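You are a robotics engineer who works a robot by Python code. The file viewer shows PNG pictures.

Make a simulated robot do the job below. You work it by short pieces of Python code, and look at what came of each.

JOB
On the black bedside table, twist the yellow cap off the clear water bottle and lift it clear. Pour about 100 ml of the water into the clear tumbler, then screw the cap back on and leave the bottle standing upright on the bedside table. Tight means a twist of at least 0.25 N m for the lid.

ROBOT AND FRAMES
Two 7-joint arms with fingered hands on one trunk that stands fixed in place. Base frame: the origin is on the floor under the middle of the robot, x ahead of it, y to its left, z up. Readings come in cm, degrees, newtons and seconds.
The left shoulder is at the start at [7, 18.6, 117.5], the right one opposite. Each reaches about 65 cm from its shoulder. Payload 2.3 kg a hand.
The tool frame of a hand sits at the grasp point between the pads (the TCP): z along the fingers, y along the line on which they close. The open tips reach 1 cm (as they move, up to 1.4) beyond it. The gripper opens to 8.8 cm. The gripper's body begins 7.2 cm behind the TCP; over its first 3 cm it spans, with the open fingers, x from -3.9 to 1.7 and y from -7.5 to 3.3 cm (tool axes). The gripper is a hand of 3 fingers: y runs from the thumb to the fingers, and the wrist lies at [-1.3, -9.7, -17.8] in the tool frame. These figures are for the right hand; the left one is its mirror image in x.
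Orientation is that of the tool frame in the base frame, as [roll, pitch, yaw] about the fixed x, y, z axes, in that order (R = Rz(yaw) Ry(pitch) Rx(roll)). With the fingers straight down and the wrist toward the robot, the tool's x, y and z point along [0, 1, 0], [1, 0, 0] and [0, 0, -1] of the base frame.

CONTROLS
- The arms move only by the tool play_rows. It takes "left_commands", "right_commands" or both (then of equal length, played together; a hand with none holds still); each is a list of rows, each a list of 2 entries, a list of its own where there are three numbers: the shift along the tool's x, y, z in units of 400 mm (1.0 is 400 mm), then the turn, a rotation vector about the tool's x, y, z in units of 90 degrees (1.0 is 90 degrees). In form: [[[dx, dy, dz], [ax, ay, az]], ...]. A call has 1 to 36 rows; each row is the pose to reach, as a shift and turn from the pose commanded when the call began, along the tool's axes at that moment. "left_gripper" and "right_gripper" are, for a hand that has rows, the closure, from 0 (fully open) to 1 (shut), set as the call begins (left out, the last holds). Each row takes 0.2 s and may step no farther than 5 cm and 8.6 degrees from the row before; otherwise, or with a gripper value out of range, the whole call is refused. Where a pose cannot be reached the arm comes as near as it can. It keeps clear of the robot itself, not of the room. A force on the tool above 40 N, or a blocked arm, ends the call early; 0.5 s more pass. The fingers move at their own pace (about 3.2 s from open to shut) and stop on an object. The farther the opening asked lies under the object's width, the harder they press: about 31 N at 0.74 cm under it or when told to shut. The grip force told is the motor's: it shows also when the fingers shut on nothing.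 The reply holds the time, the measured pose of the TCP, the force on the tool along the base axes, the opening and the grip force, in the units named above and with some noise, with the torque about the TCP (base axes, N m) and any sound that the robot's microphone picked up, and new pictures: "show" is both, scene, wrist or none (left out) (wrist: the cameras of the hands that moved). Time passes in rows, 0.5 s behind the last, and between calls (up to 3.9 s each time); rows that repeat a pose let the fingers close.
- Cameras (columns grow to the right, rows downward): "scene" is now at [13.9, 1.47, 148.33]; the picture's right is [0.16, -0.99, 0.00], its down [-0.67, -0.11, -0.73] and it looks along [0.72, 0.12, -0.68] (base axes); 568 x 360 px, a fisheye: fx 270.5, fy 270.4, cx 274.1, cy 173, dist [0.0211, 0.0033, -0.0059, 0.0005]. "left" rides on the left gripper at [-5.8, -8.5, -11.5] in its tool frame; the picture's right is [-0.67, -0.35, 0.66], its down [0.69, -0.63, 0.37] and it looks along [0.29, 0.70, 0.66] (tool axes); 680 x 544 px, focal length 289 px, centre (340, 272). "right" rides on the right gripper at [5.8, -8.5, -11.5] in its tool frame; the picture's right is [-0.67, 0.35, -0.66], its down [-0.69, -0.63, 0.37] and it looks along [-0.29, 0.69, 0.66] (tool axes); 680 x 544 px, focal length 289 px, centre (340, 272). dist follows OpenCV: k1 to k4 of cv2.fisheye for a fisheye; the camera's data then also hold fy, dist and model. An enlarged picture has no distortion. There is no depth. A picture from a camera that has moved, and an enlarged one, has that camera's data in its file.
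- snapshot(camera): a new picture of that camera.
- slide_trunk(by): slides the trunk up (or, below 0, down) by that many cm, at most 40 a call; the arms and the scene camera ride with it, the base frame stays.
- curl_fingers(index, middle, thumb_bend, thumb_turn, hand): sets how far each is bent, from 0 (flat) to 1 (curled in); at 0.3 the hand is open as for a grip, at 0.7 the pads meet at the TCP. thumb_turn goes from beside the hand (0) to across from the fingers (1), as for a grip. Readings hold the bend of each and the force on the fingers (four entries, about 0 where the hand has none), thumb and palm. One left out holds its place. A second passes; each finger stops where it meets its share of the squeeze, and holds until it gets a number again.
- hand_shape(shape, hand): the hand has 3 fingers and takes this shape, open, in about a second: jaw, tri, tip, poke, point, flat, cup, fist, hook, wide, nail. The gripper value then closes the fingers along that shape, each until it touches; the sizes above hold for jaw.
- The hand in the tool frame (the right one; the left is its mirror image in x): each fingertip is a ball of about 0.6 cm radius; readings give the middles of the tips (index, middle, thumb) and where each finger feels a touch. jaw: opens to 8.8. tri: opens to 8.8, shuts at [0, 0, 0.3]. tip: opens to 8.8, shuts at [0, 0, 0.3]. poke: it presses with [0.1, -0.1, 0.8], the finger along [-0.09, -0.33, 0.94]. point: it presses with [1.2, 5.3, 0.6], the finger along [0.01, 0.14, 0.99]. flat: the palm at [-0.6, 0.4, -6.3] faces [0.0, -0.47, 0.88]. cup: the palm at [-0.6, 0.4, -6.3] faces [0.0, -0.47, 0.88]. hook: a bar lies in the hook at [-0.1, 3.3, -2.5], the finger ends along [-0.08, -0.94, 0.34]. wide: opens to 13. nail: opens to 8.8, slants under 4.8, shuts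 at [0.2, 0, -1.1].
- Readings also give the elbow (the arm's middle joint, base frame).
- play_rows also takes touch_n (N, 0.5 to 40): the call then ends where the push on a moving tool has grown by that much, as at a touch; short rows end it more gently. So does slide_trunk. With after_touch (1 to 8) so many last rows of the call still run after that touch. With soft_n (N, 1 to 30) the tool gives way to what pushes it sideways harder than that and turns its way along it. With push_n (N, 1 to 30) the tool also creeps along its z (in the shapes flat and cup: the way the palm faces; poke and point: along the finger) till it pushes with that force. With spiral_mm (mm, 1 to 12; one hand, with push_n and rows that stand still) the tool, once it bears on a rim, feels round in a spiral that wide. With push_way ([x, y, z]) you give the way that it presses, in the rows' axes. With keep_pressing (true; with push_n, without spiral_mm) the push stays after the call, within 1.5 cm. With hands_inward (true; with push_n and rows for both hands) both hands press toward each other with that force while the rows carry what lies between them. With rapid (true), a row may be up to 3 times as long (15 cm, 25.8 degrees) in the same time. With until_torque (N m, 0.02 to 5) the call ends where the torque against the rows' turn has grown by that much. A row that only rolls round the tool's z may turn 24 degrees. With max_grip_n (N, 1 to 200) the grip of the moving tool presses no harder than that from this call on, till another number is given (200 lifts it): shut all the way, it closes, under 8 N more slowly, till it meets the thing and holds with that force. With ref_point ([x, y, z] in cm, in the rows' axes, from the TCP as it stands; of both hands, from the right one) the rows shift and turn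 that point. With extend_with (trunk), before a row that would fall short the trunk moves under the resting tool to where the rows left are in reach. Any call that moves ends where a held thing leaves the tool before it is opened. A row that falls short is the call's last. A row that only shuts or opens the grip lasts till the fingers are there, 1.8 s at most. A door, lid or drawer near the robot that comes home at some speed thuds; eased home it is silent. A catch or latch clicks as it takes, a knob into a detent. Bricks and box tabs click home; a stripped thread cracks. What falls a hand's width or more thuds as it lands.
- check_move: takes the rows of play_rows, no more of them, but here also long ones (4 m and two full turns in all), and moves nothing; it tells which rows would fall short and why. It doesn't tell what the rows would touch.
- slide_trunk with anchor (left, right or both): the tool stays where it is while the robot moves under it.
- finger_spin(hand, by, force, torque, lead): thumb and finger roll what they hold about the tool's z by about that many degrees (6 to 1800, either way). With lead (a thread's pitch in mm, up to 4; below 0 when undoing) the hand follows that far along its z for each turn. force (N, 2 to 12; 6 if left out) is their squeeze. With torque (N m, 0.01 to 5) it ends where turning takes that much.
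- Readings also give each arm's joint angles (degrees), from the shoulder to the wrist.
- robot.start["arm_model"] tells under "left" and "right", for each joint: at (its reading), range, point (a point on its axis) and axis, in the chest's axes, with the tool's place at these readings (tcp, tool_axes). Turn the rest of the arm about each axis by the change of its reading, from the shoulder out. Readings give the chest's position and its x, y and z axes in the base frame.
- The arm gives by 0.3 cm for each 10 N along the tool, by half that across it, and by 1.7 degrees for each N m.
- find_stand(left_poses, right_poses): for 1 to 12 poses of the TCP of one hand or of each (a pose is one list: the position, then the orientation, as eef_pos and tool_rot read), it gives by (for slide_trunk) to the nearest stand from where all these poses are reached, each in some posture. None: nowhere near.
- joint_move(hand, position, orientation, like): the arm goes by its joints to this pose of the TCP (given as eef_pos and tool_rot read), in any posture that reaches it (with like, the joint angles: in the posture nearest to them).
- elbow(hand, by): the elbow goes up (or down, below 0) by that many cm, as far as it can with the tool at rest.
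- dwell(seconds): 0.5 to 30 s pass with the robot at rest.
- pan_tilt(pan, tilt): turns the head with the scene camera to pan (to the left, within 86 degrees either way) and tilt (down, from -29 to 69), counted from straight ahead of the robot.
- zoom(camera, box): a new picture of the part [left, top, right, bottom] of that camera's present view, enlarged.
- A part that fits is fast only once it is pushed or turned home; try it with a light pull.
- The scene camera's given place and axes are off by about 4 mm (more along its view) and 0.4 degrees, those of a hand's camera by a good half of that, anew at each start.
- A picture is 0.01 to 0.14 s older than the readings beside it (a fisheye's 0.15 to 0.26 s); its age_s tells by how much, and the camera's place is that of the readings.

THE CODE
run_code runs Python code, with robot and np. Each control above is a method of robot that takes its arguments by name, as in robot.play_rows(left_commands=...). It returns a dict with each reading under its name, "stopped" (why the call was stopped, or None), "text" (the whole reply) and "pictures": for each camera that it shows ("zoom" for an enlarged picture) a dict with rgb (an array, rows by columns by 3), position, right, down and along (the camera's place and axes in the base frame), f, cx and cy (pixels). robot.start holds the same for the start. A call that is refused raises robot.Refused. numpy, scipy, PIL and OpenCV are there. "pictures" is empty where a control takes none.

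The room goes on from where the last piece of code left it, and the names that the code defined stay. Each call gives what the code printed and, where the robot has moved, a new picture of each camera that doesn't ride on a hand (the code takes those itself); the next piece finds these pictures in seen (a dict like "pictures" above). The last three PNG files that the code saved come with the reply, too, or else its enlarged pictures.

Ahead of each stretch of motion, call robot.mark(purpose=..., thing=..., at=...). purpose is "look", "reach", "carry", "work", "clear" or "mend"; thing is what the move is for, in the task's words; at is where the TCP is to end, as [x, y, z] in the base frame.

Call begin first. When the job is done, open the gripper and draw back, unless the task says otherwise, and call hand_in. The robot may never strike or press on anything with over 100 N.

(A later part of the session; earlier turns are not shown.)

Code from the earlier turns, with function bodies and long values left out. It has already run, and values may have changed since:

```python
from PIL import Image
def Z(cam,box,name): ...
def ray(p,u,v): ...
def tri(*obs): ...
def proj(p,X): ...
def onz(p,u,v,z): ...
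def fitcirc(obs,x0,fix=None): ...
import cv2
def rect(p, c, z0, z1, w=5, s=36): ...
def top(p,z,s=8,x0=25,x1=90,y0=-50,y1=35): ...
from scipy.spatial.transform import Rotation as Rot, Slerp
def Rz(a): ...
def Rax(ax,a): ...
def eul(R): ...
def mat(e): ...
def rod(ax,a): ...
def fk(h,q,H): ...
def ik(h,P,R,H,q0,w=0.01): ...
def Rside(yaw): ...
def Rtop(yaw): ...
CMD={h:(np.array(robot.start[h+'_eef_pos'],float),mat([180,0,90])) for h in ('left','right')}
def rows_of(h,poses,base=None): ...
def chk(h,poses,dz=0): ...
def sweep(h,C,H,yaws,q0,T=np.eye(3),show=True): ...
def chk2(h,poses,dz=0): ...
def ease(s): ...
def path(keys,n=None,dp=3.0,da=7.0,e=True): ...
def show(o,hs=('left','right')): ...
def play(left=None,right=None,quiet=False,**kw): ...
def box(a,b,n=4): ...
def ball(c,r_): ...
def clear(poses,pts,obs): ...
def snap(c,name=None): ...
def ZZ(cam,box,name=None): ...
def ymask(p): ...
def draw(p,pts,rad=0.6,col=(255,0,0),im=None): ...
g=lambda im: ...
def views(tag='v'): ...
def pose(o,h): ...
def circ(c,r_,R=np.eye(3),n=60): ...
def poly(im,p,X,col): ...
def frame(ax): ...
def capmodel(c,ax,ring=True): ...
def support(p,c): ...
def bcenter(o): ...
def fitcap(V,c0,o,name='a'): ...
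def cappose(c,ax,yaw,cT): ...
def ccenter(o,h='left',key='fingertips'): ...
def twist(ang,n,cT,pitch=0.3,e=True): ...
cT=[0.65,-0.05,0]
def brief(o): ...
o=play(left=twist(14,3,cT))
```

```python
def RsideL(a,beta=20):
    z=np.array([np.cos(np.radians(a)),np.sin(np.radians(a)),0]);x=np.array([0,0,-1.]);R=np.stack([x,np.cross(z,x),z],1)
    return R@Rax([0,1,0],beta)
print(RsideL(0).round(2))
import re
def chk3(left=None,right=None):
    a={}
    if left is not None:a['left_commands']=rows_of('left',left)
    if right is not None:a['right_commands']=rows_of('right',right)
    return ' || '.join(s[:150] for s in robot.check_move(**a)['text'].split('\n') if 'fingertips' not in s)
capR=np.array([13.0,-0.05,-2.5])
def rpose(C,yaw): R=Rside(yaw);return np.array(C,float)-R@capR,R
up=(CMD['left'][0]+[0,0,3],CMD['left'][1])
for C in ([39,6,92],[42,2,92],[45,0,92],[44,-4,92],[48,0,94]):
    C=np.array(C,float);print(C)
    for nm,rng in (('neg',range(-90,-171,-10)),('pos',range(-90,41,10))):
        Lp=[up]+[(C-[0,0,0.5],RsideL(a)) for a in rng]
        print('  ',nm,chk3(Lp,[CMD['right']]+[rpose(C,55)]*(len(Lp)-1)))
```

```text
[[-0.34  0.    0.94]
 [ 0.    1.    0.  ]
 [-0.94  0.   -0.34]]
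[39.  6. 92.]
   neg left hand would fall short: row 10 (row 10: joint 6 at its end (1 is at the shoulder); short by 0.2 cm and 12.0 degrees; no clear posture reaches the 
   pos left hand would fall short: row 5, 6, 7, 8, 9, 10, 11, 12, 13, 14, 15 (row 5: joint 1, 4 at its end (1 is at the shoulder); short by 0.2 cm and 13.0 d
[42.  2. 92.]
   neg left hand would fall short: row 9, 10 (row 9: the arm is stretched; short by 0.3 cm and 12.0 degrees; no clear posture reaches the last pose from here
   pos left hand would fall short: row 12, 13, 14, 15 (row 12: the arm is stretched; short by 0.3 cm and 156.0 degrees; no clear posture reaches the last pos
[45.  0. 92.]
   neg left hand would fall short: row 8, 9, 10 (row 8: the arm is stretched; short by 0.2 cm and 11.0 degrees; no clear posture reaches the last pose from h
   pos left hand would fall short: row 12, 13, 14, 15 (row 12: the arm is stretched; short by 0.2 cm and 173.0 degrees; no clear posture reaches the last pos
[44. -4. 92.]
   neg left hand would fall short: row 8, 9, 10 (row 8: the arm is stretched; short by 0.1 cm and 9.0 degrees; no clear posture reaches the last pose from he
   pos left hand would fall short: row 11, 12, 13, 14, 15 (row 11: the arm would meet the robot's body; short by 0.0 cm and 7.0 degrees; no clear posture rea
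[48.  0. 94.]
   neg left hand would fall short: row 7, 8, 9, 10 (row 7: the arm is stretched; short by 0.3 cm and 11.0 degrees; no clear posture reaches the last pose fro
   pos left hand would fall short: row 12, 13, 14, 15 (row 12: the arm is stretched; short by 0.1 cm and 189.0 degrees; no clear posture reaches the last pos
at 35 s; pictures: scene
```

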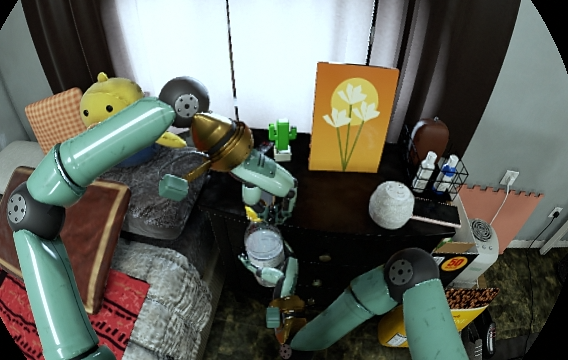

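```python
C=np.array([44,1,92.])
q=np.array(o['left_joint angles'])
for a in list(range(-90,-141,-25))+list(range(-140,1,20)):
    q,e=ik('left',C,RsideL(a),92,q,0.004);print(a,round(e,2),q.round(),fk('left',q,92)[2][3].round())
robot.mark(purpose='mend',thing='yellow cap',at=(CMD['left'][0]+[0,0,3.2]).tolist())
up=(CMD['left'][0]+[-0.3,-0.3,3.2],CMD['left'][1])
o=play(left=path([CMD['left'],up],n=4),left_gripper=0.45)
o=robot.hand_shape(shape='tip',hand='left');show(o)
V=views();r8=snap('right','r8')
```

```text
-90 0.01 [131.  46.  50. 114.   2.   4.   9.] [ 21.  34. 102.]
-115 0.01 [115.  40.  62.  83.   6. -39.  -6.] [24. 32. 99.]
-140 0.11 [100.   9.  66.  17.   8. -95. -11.] [30. 20. 95.]
-140 0.07 [ 99.   7.  66.  13.   8. -97. -10.] [30. 19. 95.]
-120 0.01 [114.  36.  62.  75.   8. -48.  -8.] [25. 30. 99.]
-100 0.0 [125.  45.  54. 103.   9. -13.  -3.] [ 22.  33. 101.]
-80 0.0 [134.  45.  51. 123.  17.  21.   1.] [ 21.  33. 103.]
-60 0.0 [138.  33.  54. 132.  28.  55.  11.] [ 22.  29. 106.]
-40 0.0 [139.  15.  60. 129.  47.  79.  22.] [ 23.  22. 108.]
-20 0.0 [137.  -2.  65. 114.  66.  96.  27.] [ 23.  16. 108.]
0 0.0 [132. -16.  66.  91.  78. 109.  27.] [ 23.  10. 106.]
t 36.2 stopped None
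left eef_pos=[37.76, 6.14, 94.65] tool_rot=[-177.3, -2.3, 8.1] wrist_force=[0.0, 0.5, -0.4] moment=[0.02, 0.03, -0.01] opening=5.21 gripper_force=0.1 bend=[0.47, 0.48, 0.47, 1.0] finger forces=[0.1, 0.0, 0.0, 0.0, 0.0, 0.0] fingertips=[[-0.53, 3.08, 0.39], [0.9, 3.07, 0.3], [-0.03, -3.16, 0.28]] joint angles=[133.5, 31.9, 77.5, 81.0, -39.4, -76.1, -32.1]
  * right_touch [[0.53, 3.03, -1.76], [-0.9, 1.88, 0.04], [0.0, -3.11, -2.3]]
  * left joints allow a turn about the tool's z of [50.0, -150.0]
t 37.1 stopped None
left eef_pos=[37.77, 6.15, 94.62] tool_rot=[-177.3, -2.3, 8.1] wrist_force=[0.5, -0.5, -0.5] moment=[0.01, 0.0, 0.0] opening=7.52 gripper_force=0.0 bend=[0.31, 0.9, 0.35, 0.98] finger forces=[0.1, 0.0, 0.1, 0.0, 0.0, 0.1] fingertips=[[-0.09, 4.91, 0.15], [0.8, -0.29, -3.47], [0.04, -4.91, 0.07]] joint angles=[133.4, 31.9, 77.5, 81.1, -39.4, -76.1, -32.1]
right eef_pos=[40.36, 9.35, 78.97] tool_rot=[-16.7, -89.1, -105.3] wrist_force=[0.5, 1.0, -4.2] moment=[0.1, -0.03, 0.03] opening=4.88 gripper_force=31.2 bend=[0.54, 0.57, 0.41, 1.0] finger forces=[31.8, 10.6, 0.0, 0.0, 39.7, 0.0] fingertips=[[0.39, 2.47, 0.24], [-0.91, 2.02, 0.41], [-0.11, -3.18, 0.35]] joint angles=[97.3, -9.7, 43.7, 114.8, -4.1, 102.6, 47.7]
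  * right_touch [[0.62, 2.96, -1.75], [-0.93, 1.95, 0.01], [0.06, -3.13, -2.29]]
at 38 s; pictures: scene, v.png, r8.png
```

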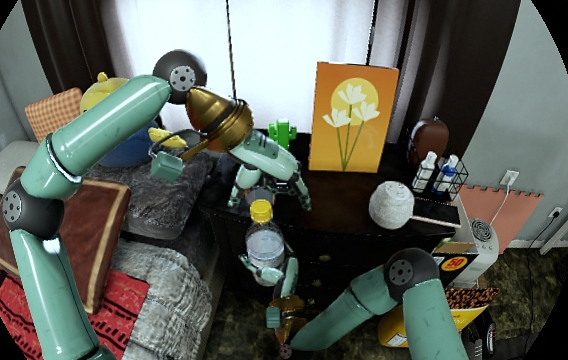

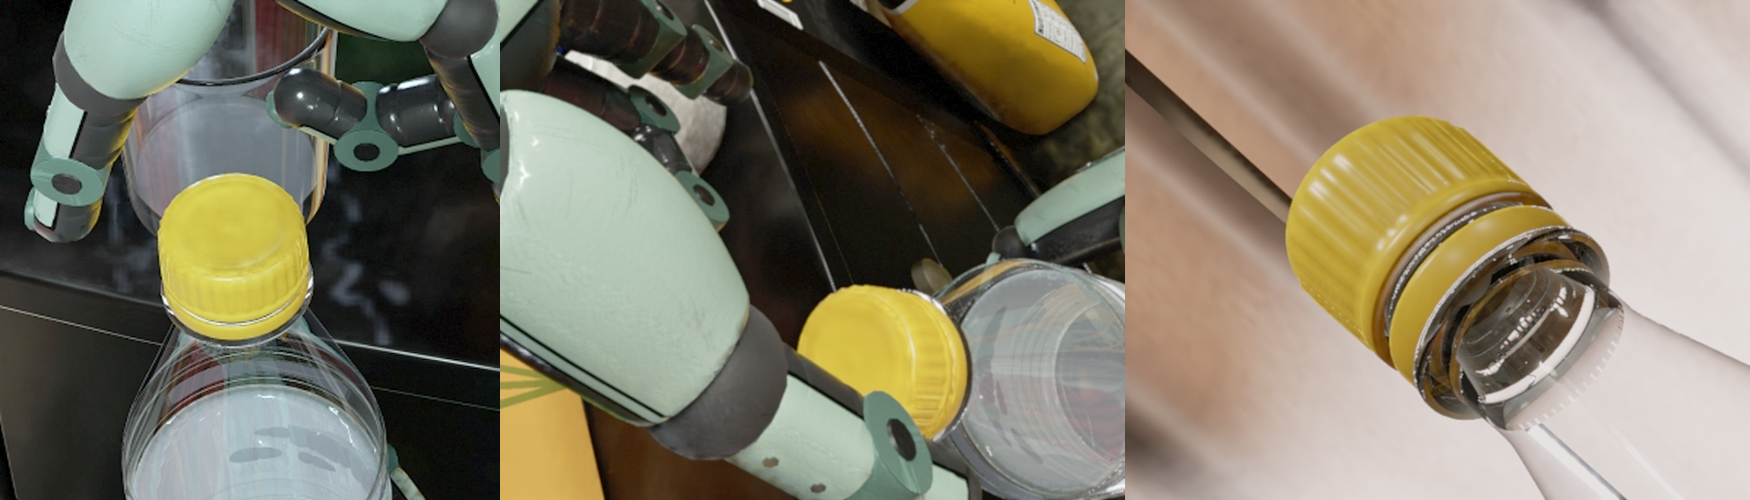

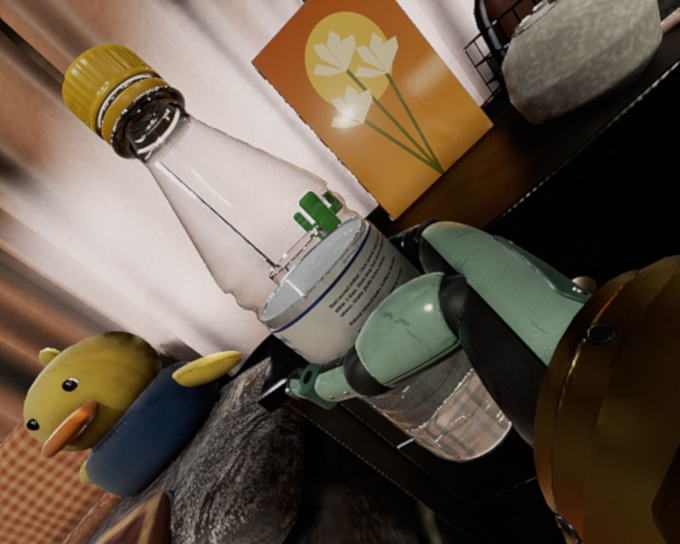

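```python
Ctop,AX=fitcap(V[:2],[39.3,7.5,91.9],o)
PR,RR=pose(o,'right');capR=RR.T@(Ctop-PR);axR=RR.T@AX;print(capR,axR)
def rpose(C,yaw):
    R=Rside(yaw);R=frame(R@axR).T@R;return np.array(C,float)-R@capR,R
C=np.array([44,1,92.]);HOLD=rpose(C,55)
RL=RsideL(-130);hov=(C+[0,0,0.7]-2.6*RL[:,2],RL)
midL=Slerp([0,1],Rot.from_matrix([CMD['left'][1],RL]))(0.6).as_matrix()
pl=path([CMD['left'],(np.array([43,4.5,95.5]),midL),hov],da=7.5)
pr=path([CMD['right'],HOLD],n=len(pl)-4)+[HOLD]*4
c=chk3(pl,pr);print(len(pl),c)
if c.startswith('every'):
    robot.mark(purpose='reach',thing='yellow cap',at=(C-[0,0,0.5]).tolist())
    o=play(left=pl,right=pr,left_gripper=0.38)
def fish(p,X):
    d=X-p['position'];x,y,z=d@p['right'],d@p['down'],d@p['along'];r_=np.hypot(x,y);th=np.arctan2(r_,z);k=p['dist']
    td=th*(1+k[0]*th**2+k[1]*th**4+k[2]*th**6+k[3]*th**8);return np.array([p['cx']+p['f']*td*x/r_,p['cy']+p['fy']*td*y/r_])
def look(cam,X,half):
    p=snap(cam);X=np.array(X,float)
    uv=fish(p,X) if cam=='scene' else proj(p,X)[0]
    d=np.linalg.norm(X-p['position']);h=half*p['f']/(d if cam=='scene' else (X-p['position'])@p['along'])
    H_,W_=p['rgb'].shape[:2]
    return ZZ(cam,[max(0,uv[0]-h),max(0,uv[1]-h),min(W_,uv[0]+h),min(H_,uv[1]+h)])
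def views(tag='v',X=None,half=4.2):
    X=C-[0,0,0.8] if X is None else X
    V=[look(c_,X,half) for c_ in ('scene','left','right')]
    ims=[cv2.resize(g(p['rgb']),(int(p['rgb'].shape[1]*500/p['rgb'].shape[0]),500)) for p in V]
    Image.fromarray(np.hstack(ims)).save(tag+'.png');return V
V=views();Ctop,AX=fitcap(V[:2],C,o,'b')
```

```text
cap top [38.6   7.6  92.04] axis [-0.03   0.026  0.999] in left tool [ 0.93 -1.19  2.68]
[13.10271689 -0.61997358 -2.21822043] [ 0.99882469 -0.04344928  0.02148016]
14 every row is in reach
t 43.4 stopped None
left eef_pos=[45.56, 2.95, 93.75] tool_rot=[-179.5, 70.2, 50.4] wrist_force=[0.4, 0.2, -0.9] moment=[-0.01, -0.01, -0.01] opening=5.48 gripper_force=0.0 bend=[0.45, 0.93, 0.45, 1.0] finger forces=[0.0, 0.0, 0.1, 0.0, 0.0, 0.1] fingertips=[[0.04, 3.31, 0.3], [0.83, -0.28, -3.86], [0.0, -3.36, 0.23]] joint angles=[103.8, 26.8, 78.6, 46.6, -5.5, -74.3, -2.7]
right eef_pos=[45.39, 3.04, 78.89] tool_rot=[-76.5, -87.5, -48.6] wrist_force=[0.9, -0.7, -3.7] moment=[0.11, -0.1, 0.0] opening=4.87 gripper_force=31.4 bend=[0.53, 0.57, 0.41, 0.99] finger forces=[31.3, 10.4, 0.0, 0.1, 39.3, 0.0] fingertips=[[0.5, 2.6, 0.31], [-0.91, 2.02, 0.41], [0.0, -3.3, 0.39]] joint angles=[102.0, 3.2, 37.4, 116.3, -9.1, 93.3, 53.7]
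  * right_touch [[0.54, 2.99, -1.86], [-0.9, 1.92, -0.04], [0.11, -3.15, -2.27]]
  * left joints allow a turn about the tool's z of [20.0, -50.0]
  * right joints allow a turn about the tool's z of [260.0, -190.0]
cap top [44.14  0.9  92.4 ] axis [ 0.017 -0.009  1.   ] in left tool [0.43 0.24 2.8 ]
at 43 s; pictures: scene, a.png, v.png, b.png
```

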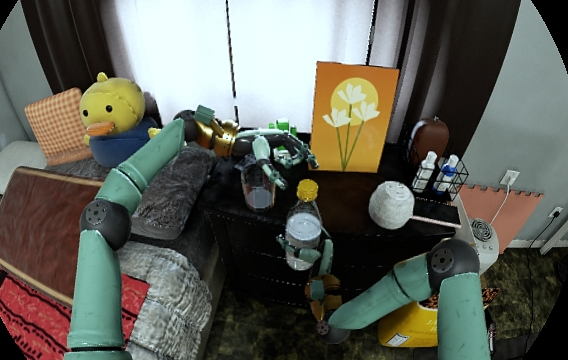

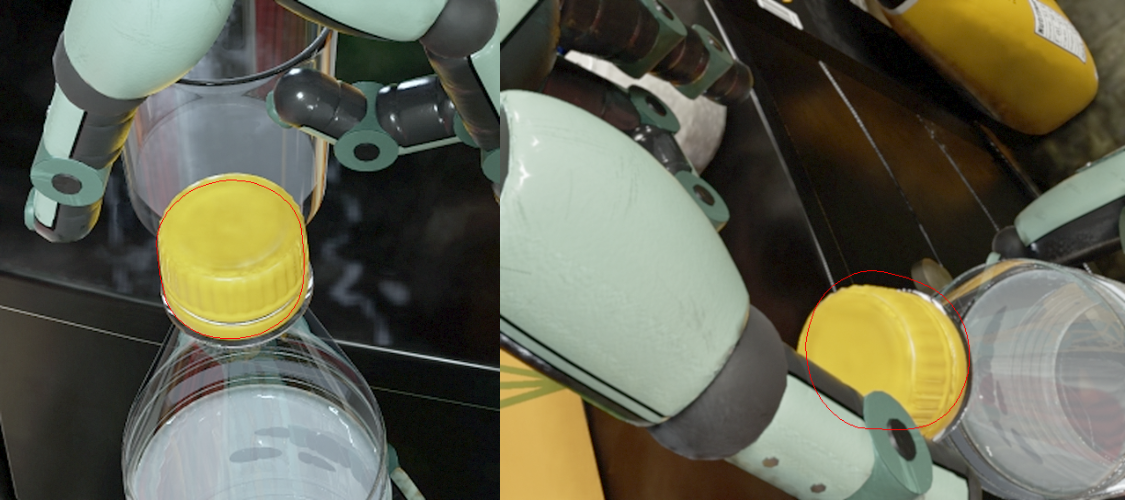

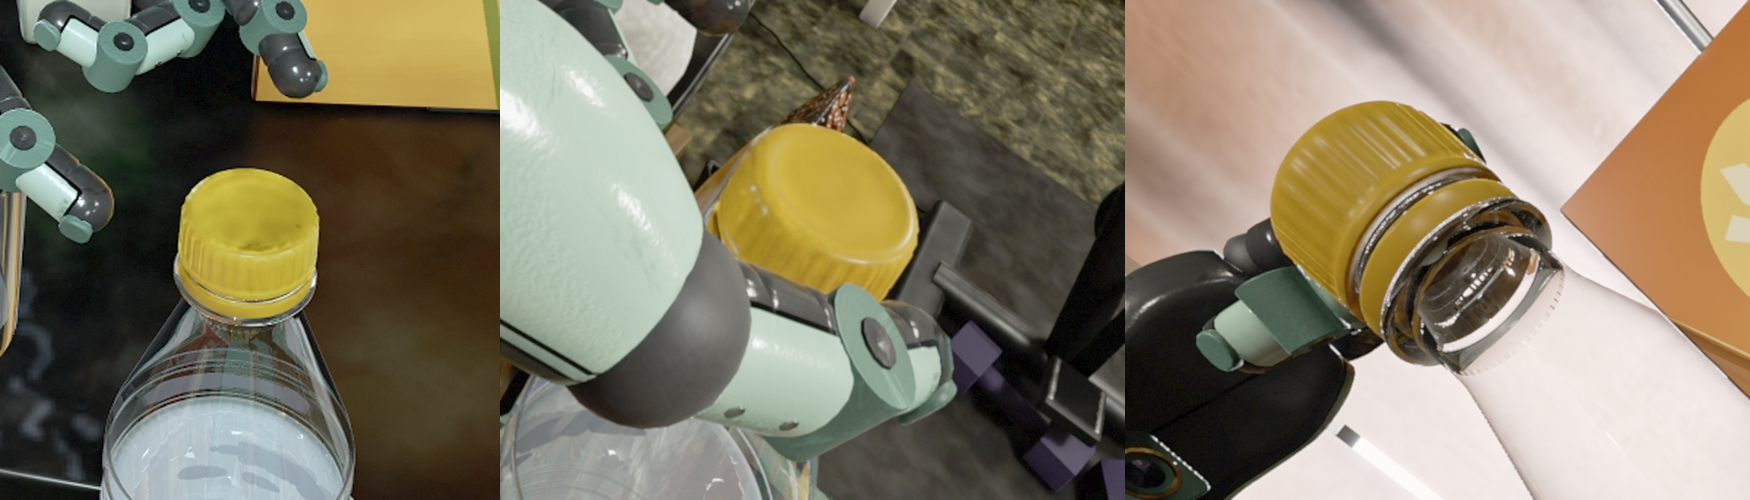

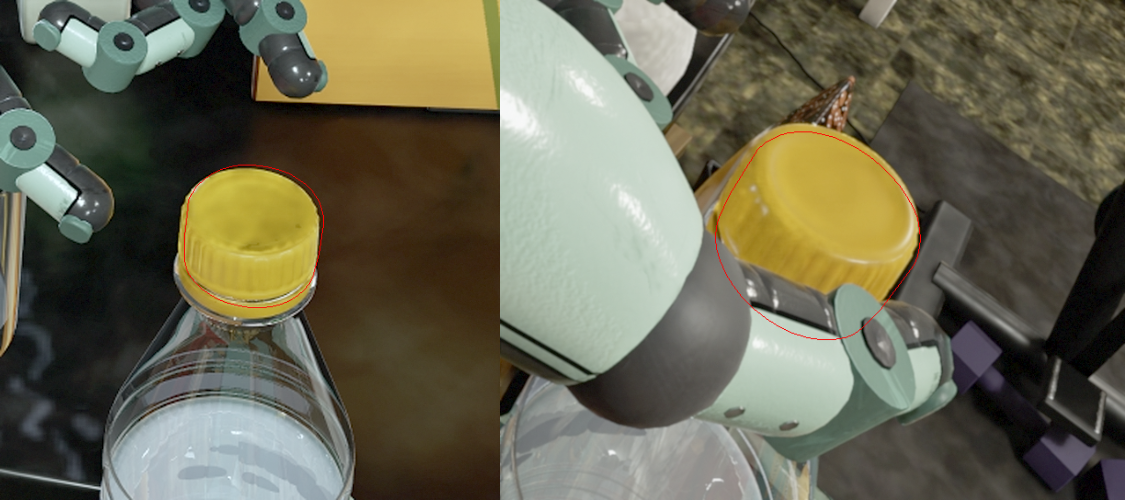

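```python
def cv_(V,u,v):
    x=0
    for p in V:
        s=500/p['rgb'].shape[0];w=int(p['rgb'].shape[1]*s)
        if u<x+w: return (p,(u-x)/s,v/s)
        x+=w
print(tri(cv_(V,250,209),cv_(V,834,195)))
def overlay(V,c,ax,tips=None,name='a',ds=((0.03,1.45),(0.2,1.55),(1.17,1.56),(1.72,1.53))):
    ims=[];F=frame(np.array(ax,float))
    for p in V:
        im=g(p['rgb']).copy()
        for d,r_ in ds: poly(im,p,circ(np.array(c)-F[:,2]*d,r_,F),(255,0,0))
        if tips is not None: draw(p,tips,0.55,(0,255,255),im)
        ims.append(cv2.resize(im,(int(im.shape[1]*500/im.shape[0]),500)))
    Image.fromarray(np.hstack(ims)).save(name+'.png')
def ltips(o):
    P,R=pose(o,'left');return (np.array(o['left_fingertips'])@R.T+P)[[0,2]]
Ctop=tri(cv_(V,250,209),cv_(V,834,195))[0];AX=Ctop-bcenter(o);AX/=np.linalg.norm(AX);print(AX)
overlay(V,Ctop,AX,ltips(o))
s8=look('scene',C-[0,0,10],12);l8=snap('left');r8=snap('right')
Image.fromarray(np.hstack([rect(p,Ctop[:2],66,96,s=30) for p in (s8,l8,r8)])).save('b.png')
```

```text
(array([44.2 ,  1.  , 92.34]), [0.06, 0.06])
[ 0.02142681 -0.00176292  0.99976887]
at 43 s; pictures: a.png, b.png
```

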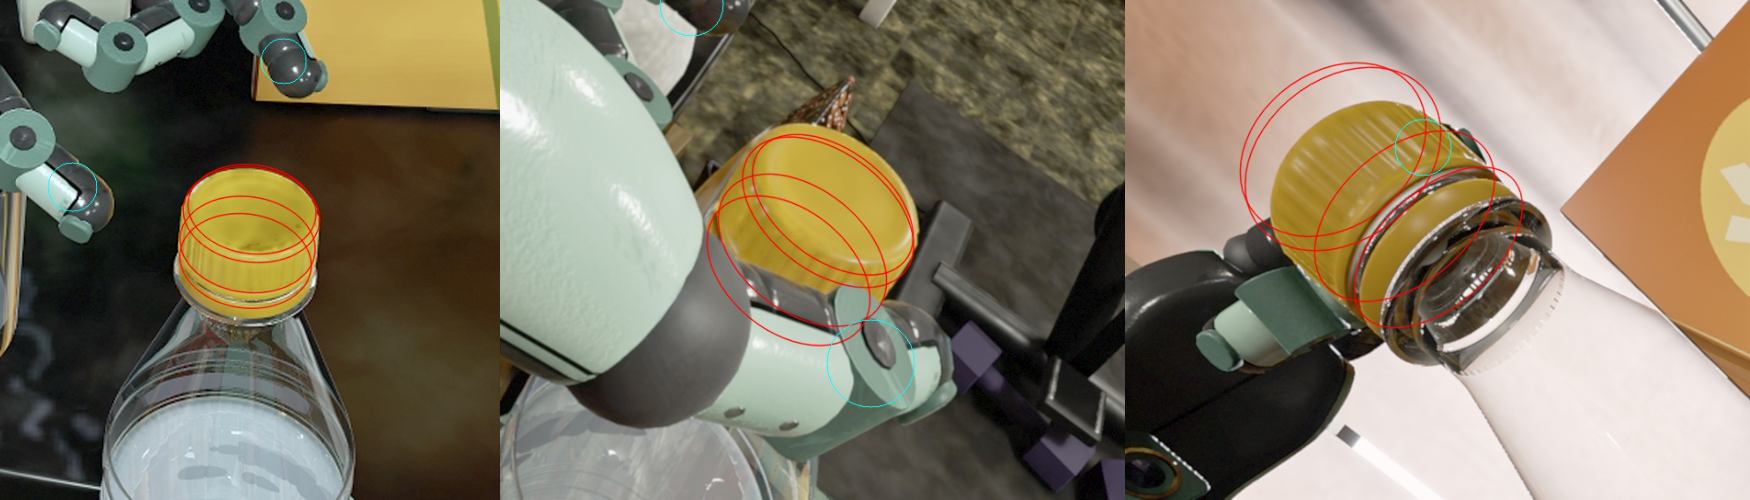

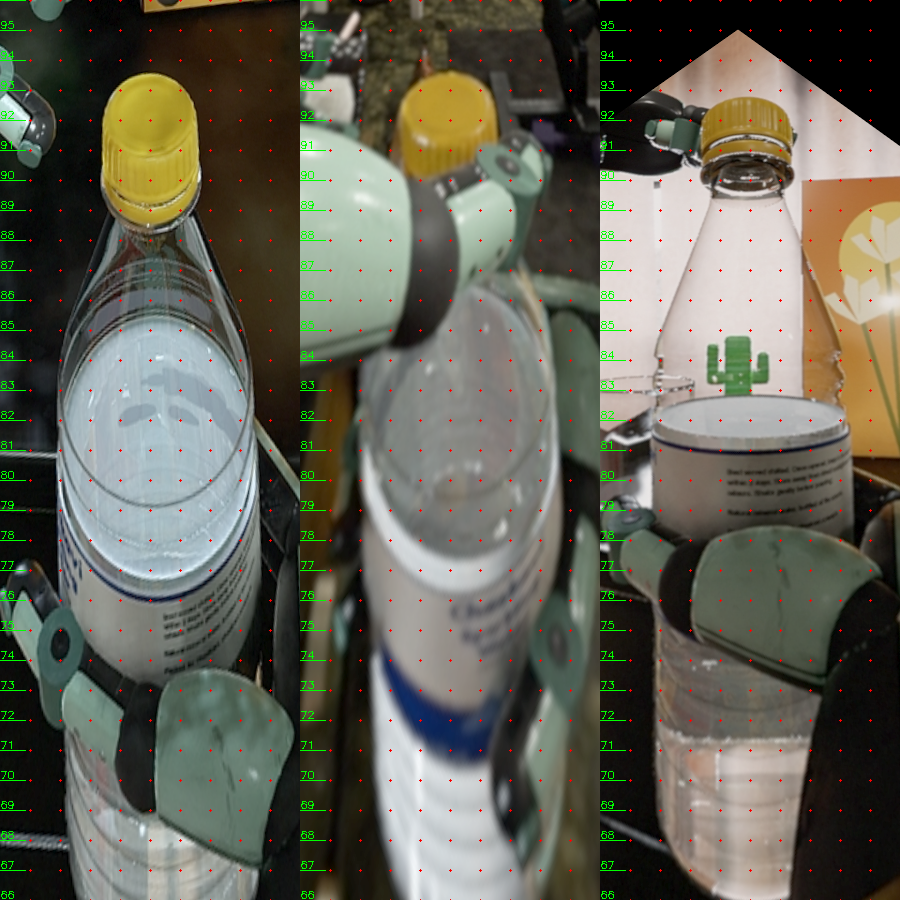

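```python
Ctop=np.array([44.35,0.95,92.05]);AX=np.array([0.037,0.015,1]);AX/=np.linalg.norm(AX)
cT=np.array([0,0,0.28])
def sidepose(a,Ctop=None,AX_=None,d=0.6):
    R=frame(AX_)@RsideL(a);return Ctop-AX_*d-R@cT,R
off=np.array(o['left_eef_pos'])-CMD['left'][0];print(off)
tgt=sidepose(-130,Ctop,AX)
robot.mark(purpose='reach',thing='yellow cap',at=tgt[0].tolist())
o=play(left=path([CMD['left'],tgt],n=4),left_gripper=0.54)
C=Ctop.copy();V=views();overlay(V,Ctop,AX,ltips(o))
```

```text
[-0.01045921  0.07839959  0.16074763]
t 45.1 stopped None
left eef_pos=[44.4, 1.16, 91.63] tool_rot=[-175.6, 71.9, 54.0] wrist_force=[-0.4, 0.3, 0.3] moment=[0.0, 0.01, -0.01] opening=4.07 gripper_force=0.0 bend=[0.51, 0.93, 0.51, 1.0] finger forces=[0.0, 0.0, 0.0, 0.1, 0.0, 0.1] fingertips=[[0.01, 2.61, 0.27], [0.83, -0.28, -3.86], [0.02, -2.77, 0.19]] joint angles=[100.2, 29.6, 81.5, 56.9, -8.3, -66.7, -1.4]
  * right_touch [[0.64, 3.04, -1.91], [-0.87, 1.94, 0.02], [0.08, -3.08, -2.3]]
  * left joints allow a turn about the tool's z of [30.0, -60.0]
at 45 s; pictures: scene, v.png, a.png
```

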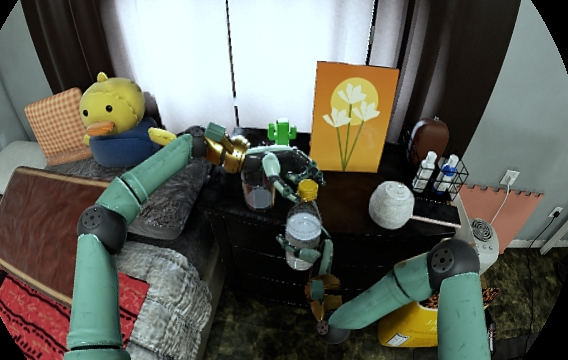

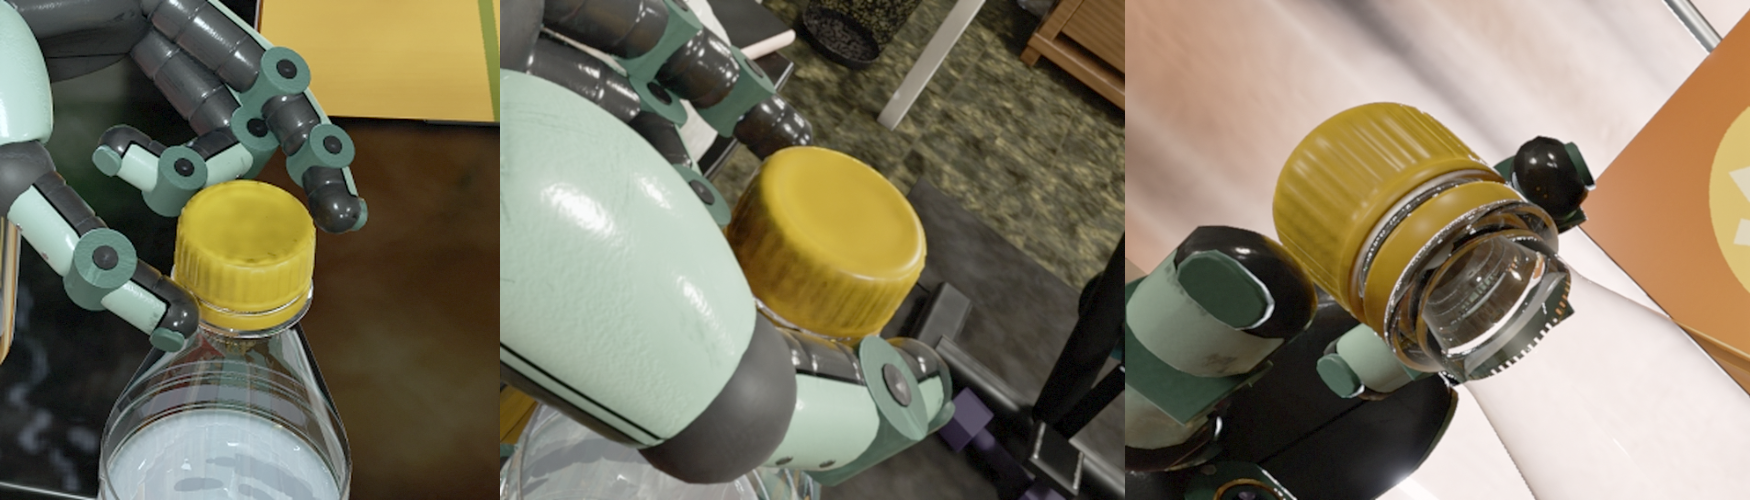

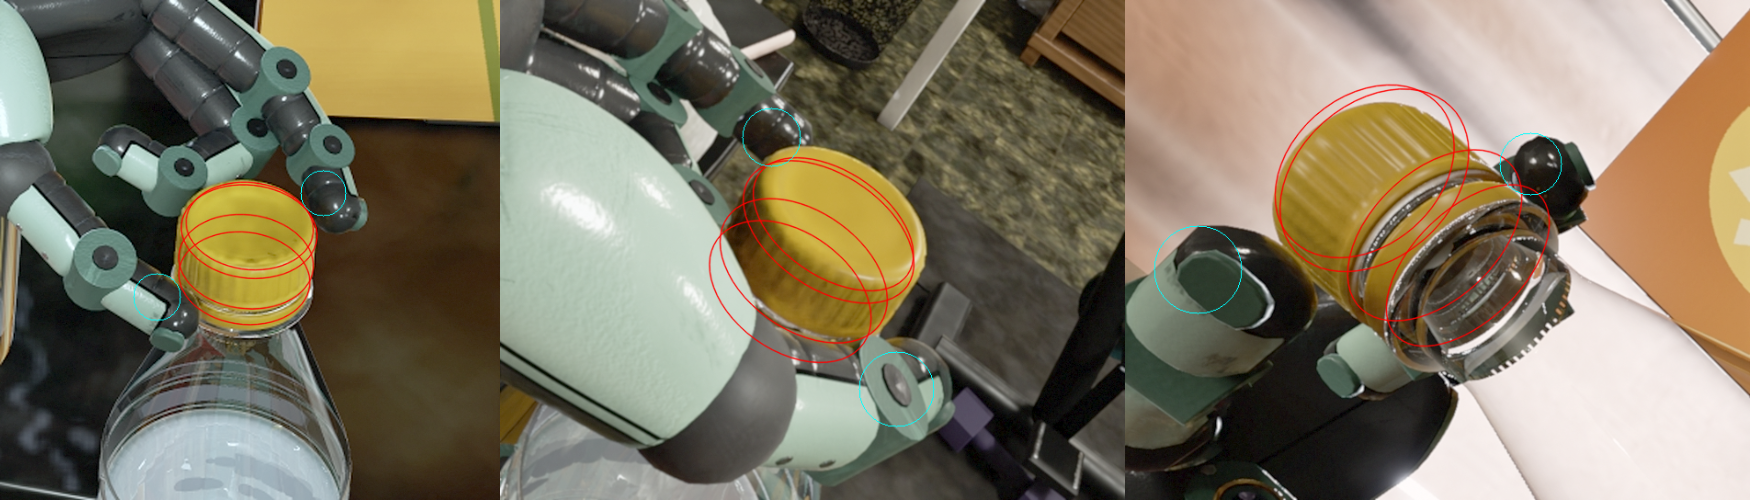

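```python
o=play(left=[CMD['left']],left_gripper=0.77,quiet=True);brief(o);print(o.get('left_touch'))
V=views()
```

```text
t 46.4 None | yaw -36.3 pos [44.37, 1.15, 91.62] F [-1.5, -0.1, -0.4] M [0.0, 0.02, -0.01] | R F [0.7, 1.2, -4.3] M [-0.02, 0.02, 0.03]
   grip 17.0 2.18 [23.6, 0.1, 0.1, 0.0, 23.1, 0.0] [[-0.14, 1.48, 0.26], [0.65, -0.33, -4.37], [-0.03, -1.81, 0.17]] (array([-1.55, -0.21]), np.float64(2.21)) None
   * left_mean force [-0.11, -0.22, 0.13]
   * right_mean force [0.27, 0.23, -3.94]
[[-0.04, 1.27, 0.1], None, [0.02, -1.59, -0.06]]
at 46 s; pictures: scene, v.png
```

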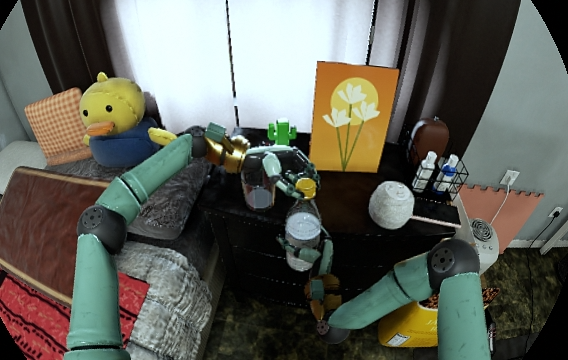

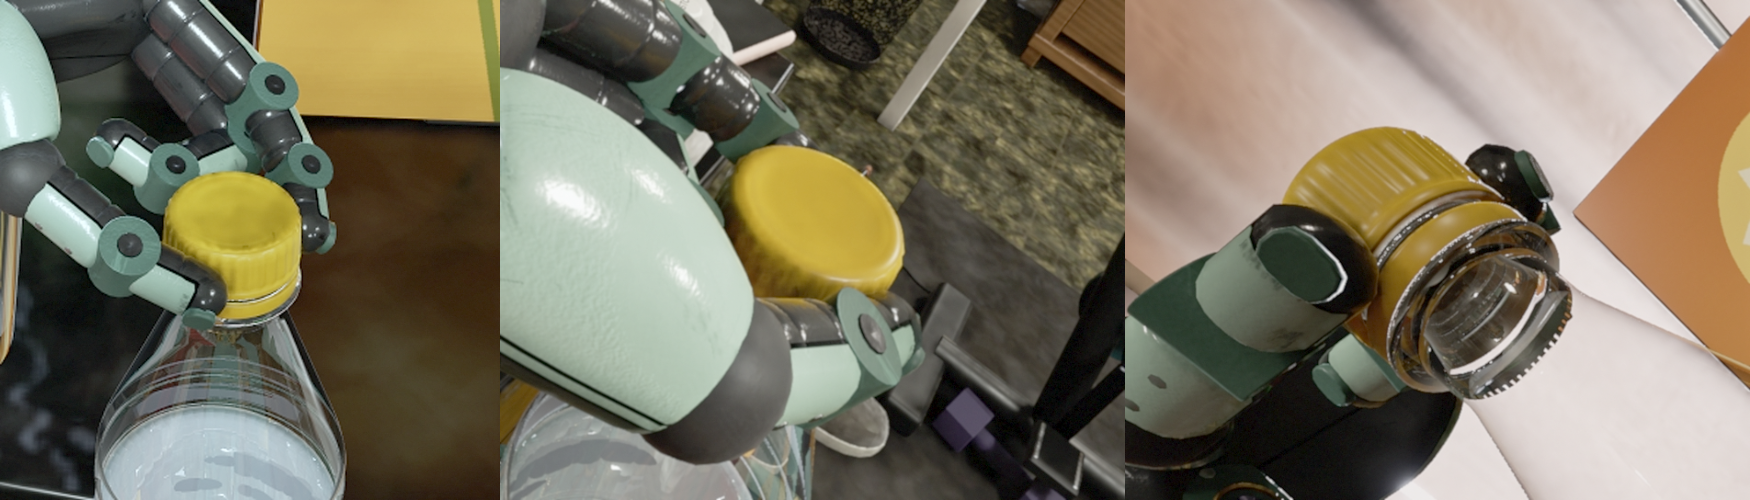

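```python
AXT=np.array([-np.cos(np.radians(20)),0,-np.sin(np.radians(20))]) # bottle axis in left tool frame
def twist(ang,n,cT,pitch=0.3,e=True):
    P,R=CMD['left'];c=P+R@np.array(cT);out=[];ax=R@AXT
    for i in range(1,n+1):
        s=ease(i/n) if e else i/n
        T=Rax(ax,ang*s);out.append((c+T@(P-c)+ax*pitch*ang*s/360,T@R))
    return out
def brief(o):
    P,R=pose(o,'left')
    print('t',o['clock'],o['stopped'],'| a',round(np.degrees(np.arctan2(R[1,2],R[0,2])),1),'pos',o['left_eef_pos'],'F',o['left_wrist_force'],'M',o['left_moment'],'| R F',o['right_wrist_force'],'M',o['right_moment'])
    print('   grip',o['left_gripper_force'],o['left_opening'],o['left_finger forces'],o['left_fingertips'],'touch',o.get('left_touch'))
    for k in o:
        if k not in robot.start and 'touch' not in k and 'joints allow' not in k: print('   *',k,o[k])
cT=np.array([0,-0.15,-0.3])
robot.mark(purpose='work',thing='yellow cap',at=CMD['left'][0].tolist())
o=play(left=twist(12,3,cT),quiet=True);brief(o)
V=views()
```

```text
t 48.3 None | a -118.6 pos [44.53, 1.08, 91.69] F [-1.2, -0.9, 0.5] M [-0.04, -0.03, -0.07] | R F [0.6, -0.1, -3.5] M [-0.01, 0.05, 0.07]
   grip 11.5 2.39 [11.1, 0.1, 0.0, 0.1, 9.0, 0.0] [[0.02, 1.57, 0.31], [0.64, -0.14, -5.0], [-0.06, -1.87, 0.17]] touch [[0.11, 1.32, 0.2], None, [0.13, -1.42, -0.04]]
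at 48 s; pictures: scene, v.png
```

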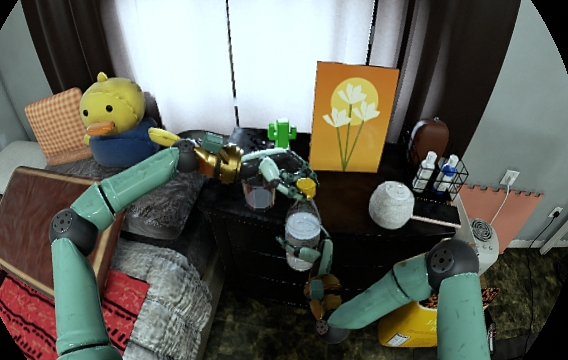

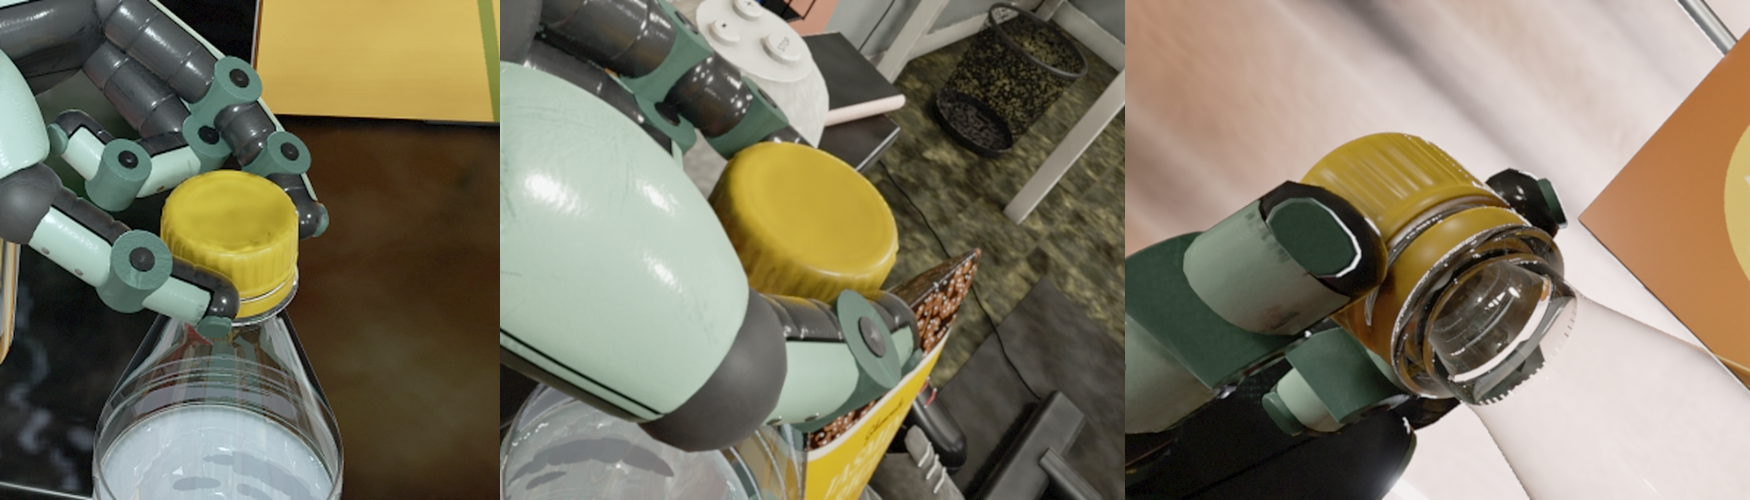

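```python
def capviews(): return [ZZ('left',[305,285,405,375]),ZZ('right',[40,20,210,190]),look('scene',C-[0,0,0.5],2.4)]
def strip(Vs,name='a'):
    rows=[np.hstack([cv2.resize(g(p['rgb']),(int(p['rgb'].shape[1]*450/p['rgb'].shape[0]),450)) for p in V]) for V in Vs]
    w=min(r_.shape[1] for r_ in rows);Image.fromarray(np.vstack([r_[:,:w] for r_ in rows])).save(name+'.png')
K0=capviews()
o=play(left=twist(14,3,cT),quiet=True);brief(o)
K1=capviews();strip([K0,K1])
```

```text
t 49.4 None | a -105.1 pos [44.52, 1.13, 91.71] F [-0.4, -2.1, 0.2] M [0.02, -0.01, -0.05] | R F [1.0, 1.9, -2.3] M [-0.17, 0.01, 0.06]
   grip 4.2 2.21 [5.4, 0.1, 0.0, 0.0, 3.4, 0.0] [[0.11, 1.45, 0.33], [0.64, -0.14, -5.0], [0.02, -1.79, 0.2]] touch [[0.16, 1.3, 0.01], None, [0.17, -1.37, -0.05]]
at 49 s; pictures: scene, a.png
```

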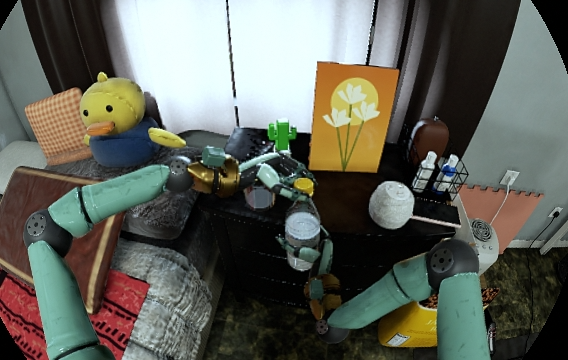

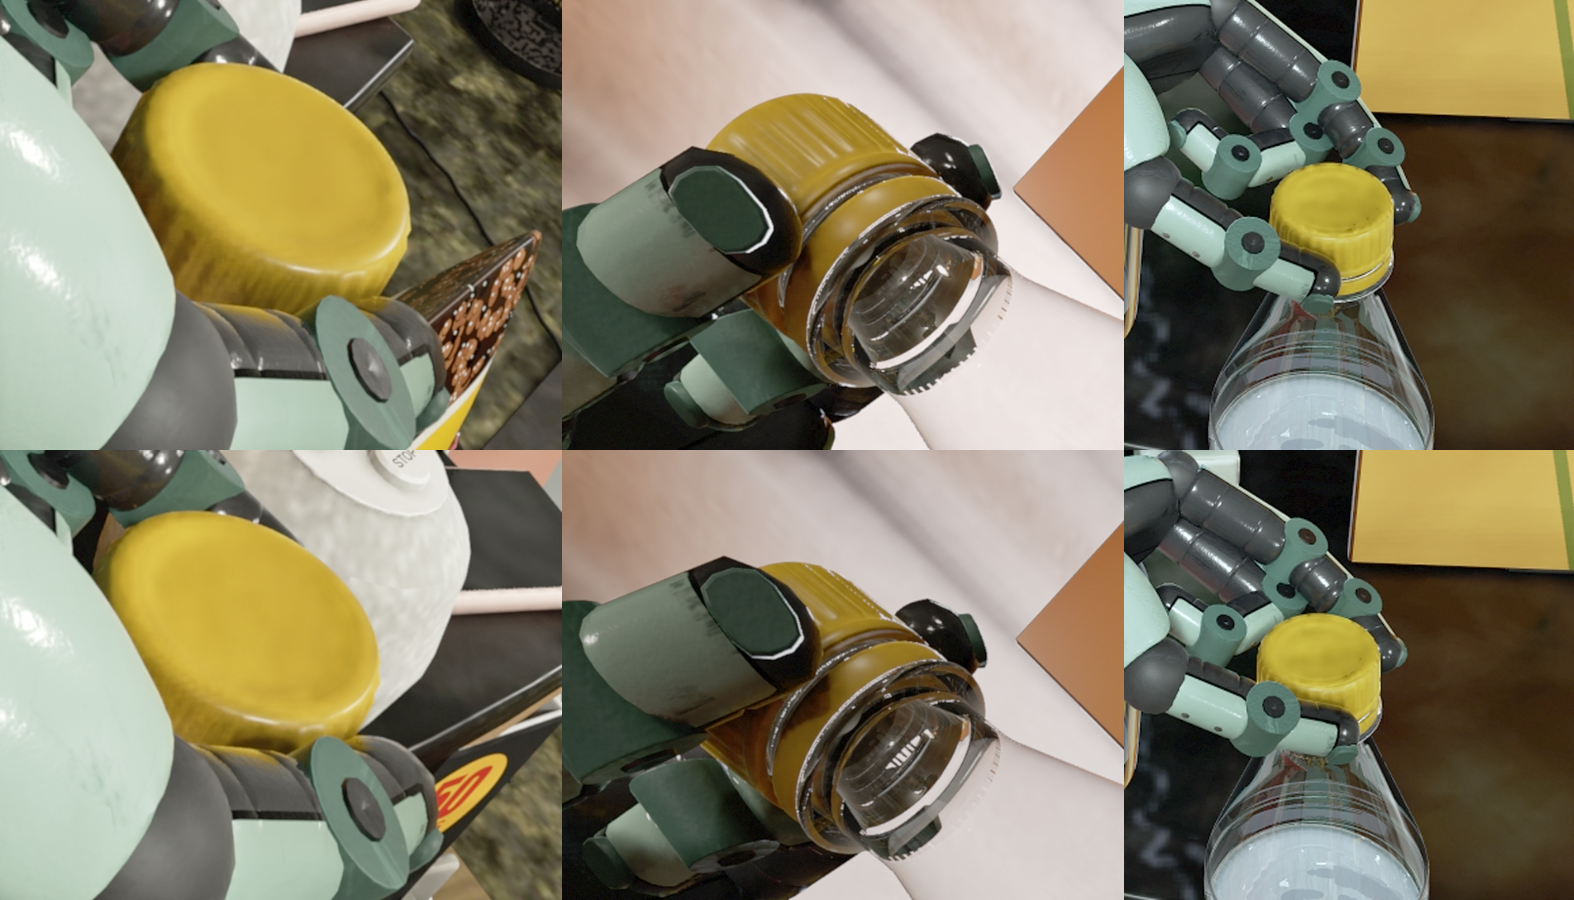

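```python
def captool(p,u,v,o,h=0.5):
    P,R=pose(o,'left');oo,d=ray(p,u,v);oo=R.T@(oo-P);d=R.T@d
    t=(h-oo@AXT)/(d@AXT);X=oo+t*d;X=X-AXT*(X[0]/AXT[0])
    return X
s_=544/450
print(captool(K1[0],243*s_,162*s_,o))
cT=np.array([0,-0.1,0.62])
tgt=sidepose(-134,Ctop,AX,0.68)
robot.mark(purpose='mend',thing='yellow cap',at=tgt[0].tolist())
o=play(left=[CMD['left']]+path([CMD['left'],tgt],n=5),left_gripper=0.56,quiet=True);brief(o)
K2=capviews();strip([K1,K2])
```

```text
[ 0.          0.23967409 -0.45990611]
t 52.5 None | a -134.5 pos [44.58, 1.41, 91.68] F [0.5, -0.1, -0.4] M [0.02, 0.02, -0.02] | R F [0.2, -0.3, -4.6] M [0.1, -0.06, -0.02]
   grip 0.1 3.94 [0.1, 0.0, 0.1, 0.1, 0.1, 0.0] [[-0.04, 2.47, 0.24], [0.75, -0.32, -3.99], [-0.04, -2.61, 0.24]] touch None
at 53 s; pictures: scene, a.png
```

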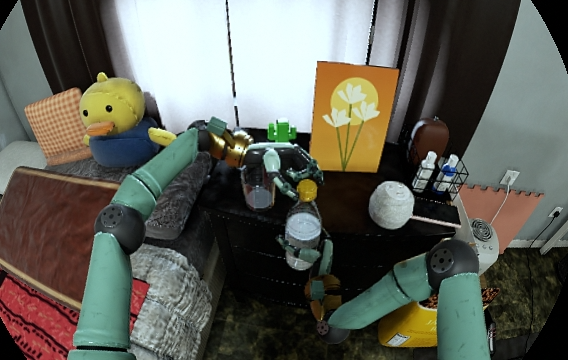

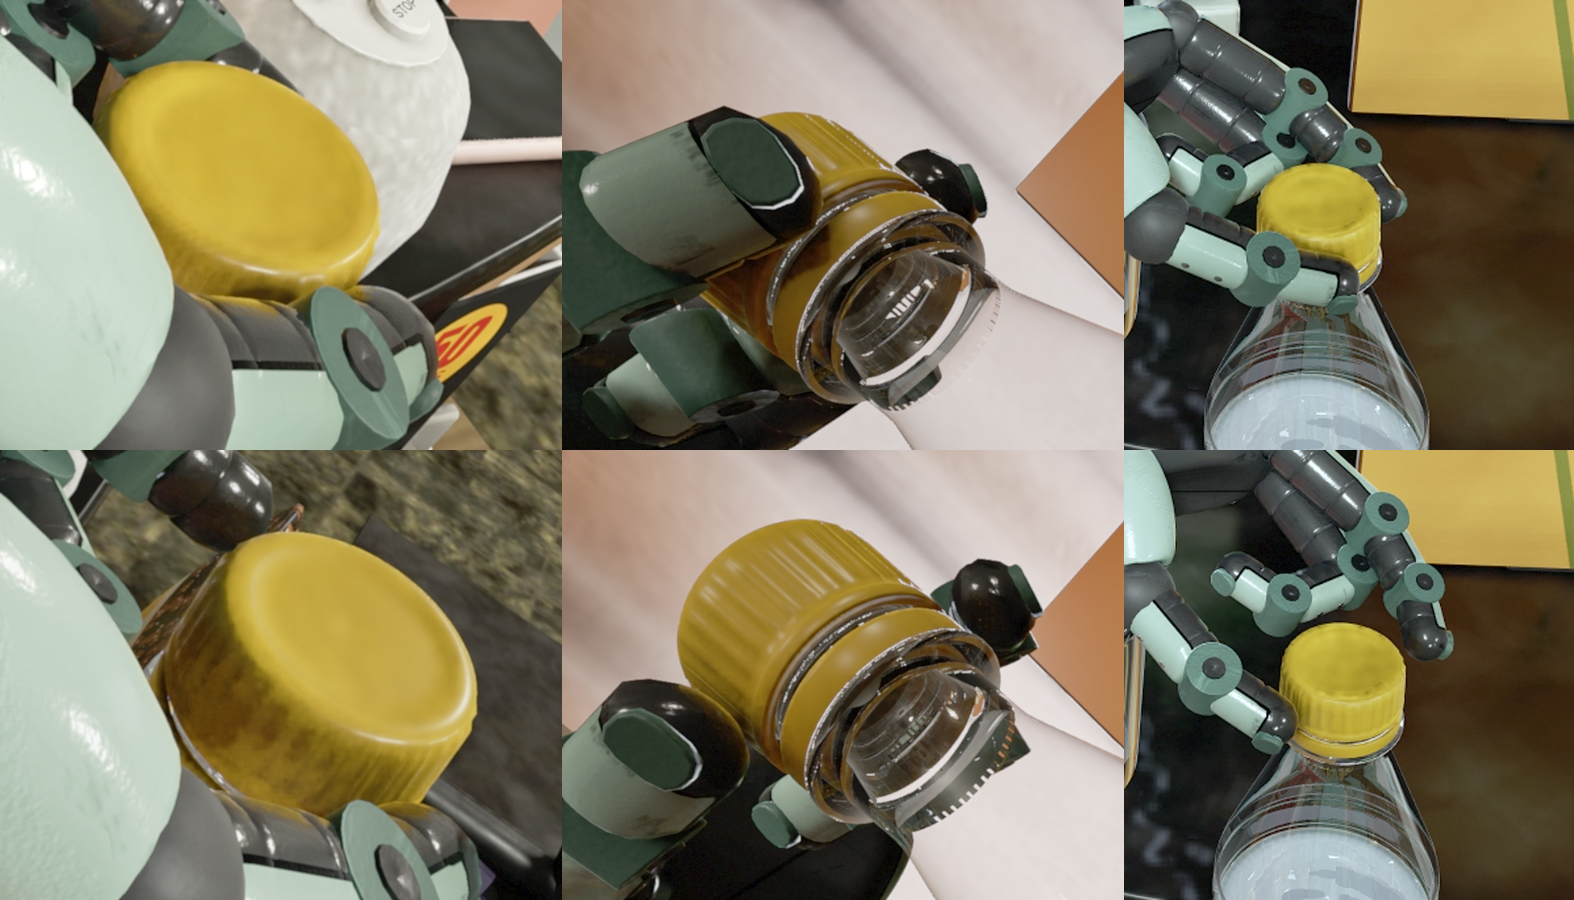

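```python
print(captool(K2[0],351*s_,186*s_,o))
robot.mark(purpose='reach',thing='yellow cap',at=tgt[0].tolist())
o=play(left=[CMD['left']],left_gripper=0.79,quiet=True);brief(o)
o=robot.dwell(seconds=0.6);brief(o)
K3=capviews();strip([K2,K3])
```

```text
[0.         0.12433289 0.9037159 ]
t 53.6 None | a -134.4 pos [44.56, 1.41, 91.67] F [-2.0, 1.8, 1.4] M [0.01, 0.03, 0.0] | R F [0.4, -1.8, -3.3] M [0.17, 0.03, 0.03]
   grip 29.2 2.47 [27.3, 0.0, 0.0, 0.1, 28.7, 0.1] [[-0.07, 1.69, 0.37], [0.71, -0.32, -4.66], [0.02, -1.95, 0.19]] touch [[-0.12, 1.51, 0.28], None, [0.02, -1.54, 0.2]]
   * left_mean force [-0.45, 0.43, 0.01]
   * right_mean force [0.62, -0.44, -3.35]
t 54.2 None | a -134.6 pos [44.56, 1.4, 91.69] F [-0.1, 1.1, -0.7] M [-0.04, -0.01, 0.0] | R F [0.1, 0.0, -5.1] M [0.17, 0.03, 0.03]
   grip 23.8 2.4 [21.9, 0.1, 0.0, 0.0, 23.0, 0.0] [[-0.03, 1.82, 0.34], [0.72, -0.22, -4.96], [0.02, -1.95, 0.19]] touch [[0.06, 1.5, 0.25], None, [-0.01, -1.52, 0.22]]
   * left_mean force [-0.87, 0.4, 0.25]
   * right_mean force [1.15, -0.96, -4.05]
at 54 s; pictures: scene, a.png
```

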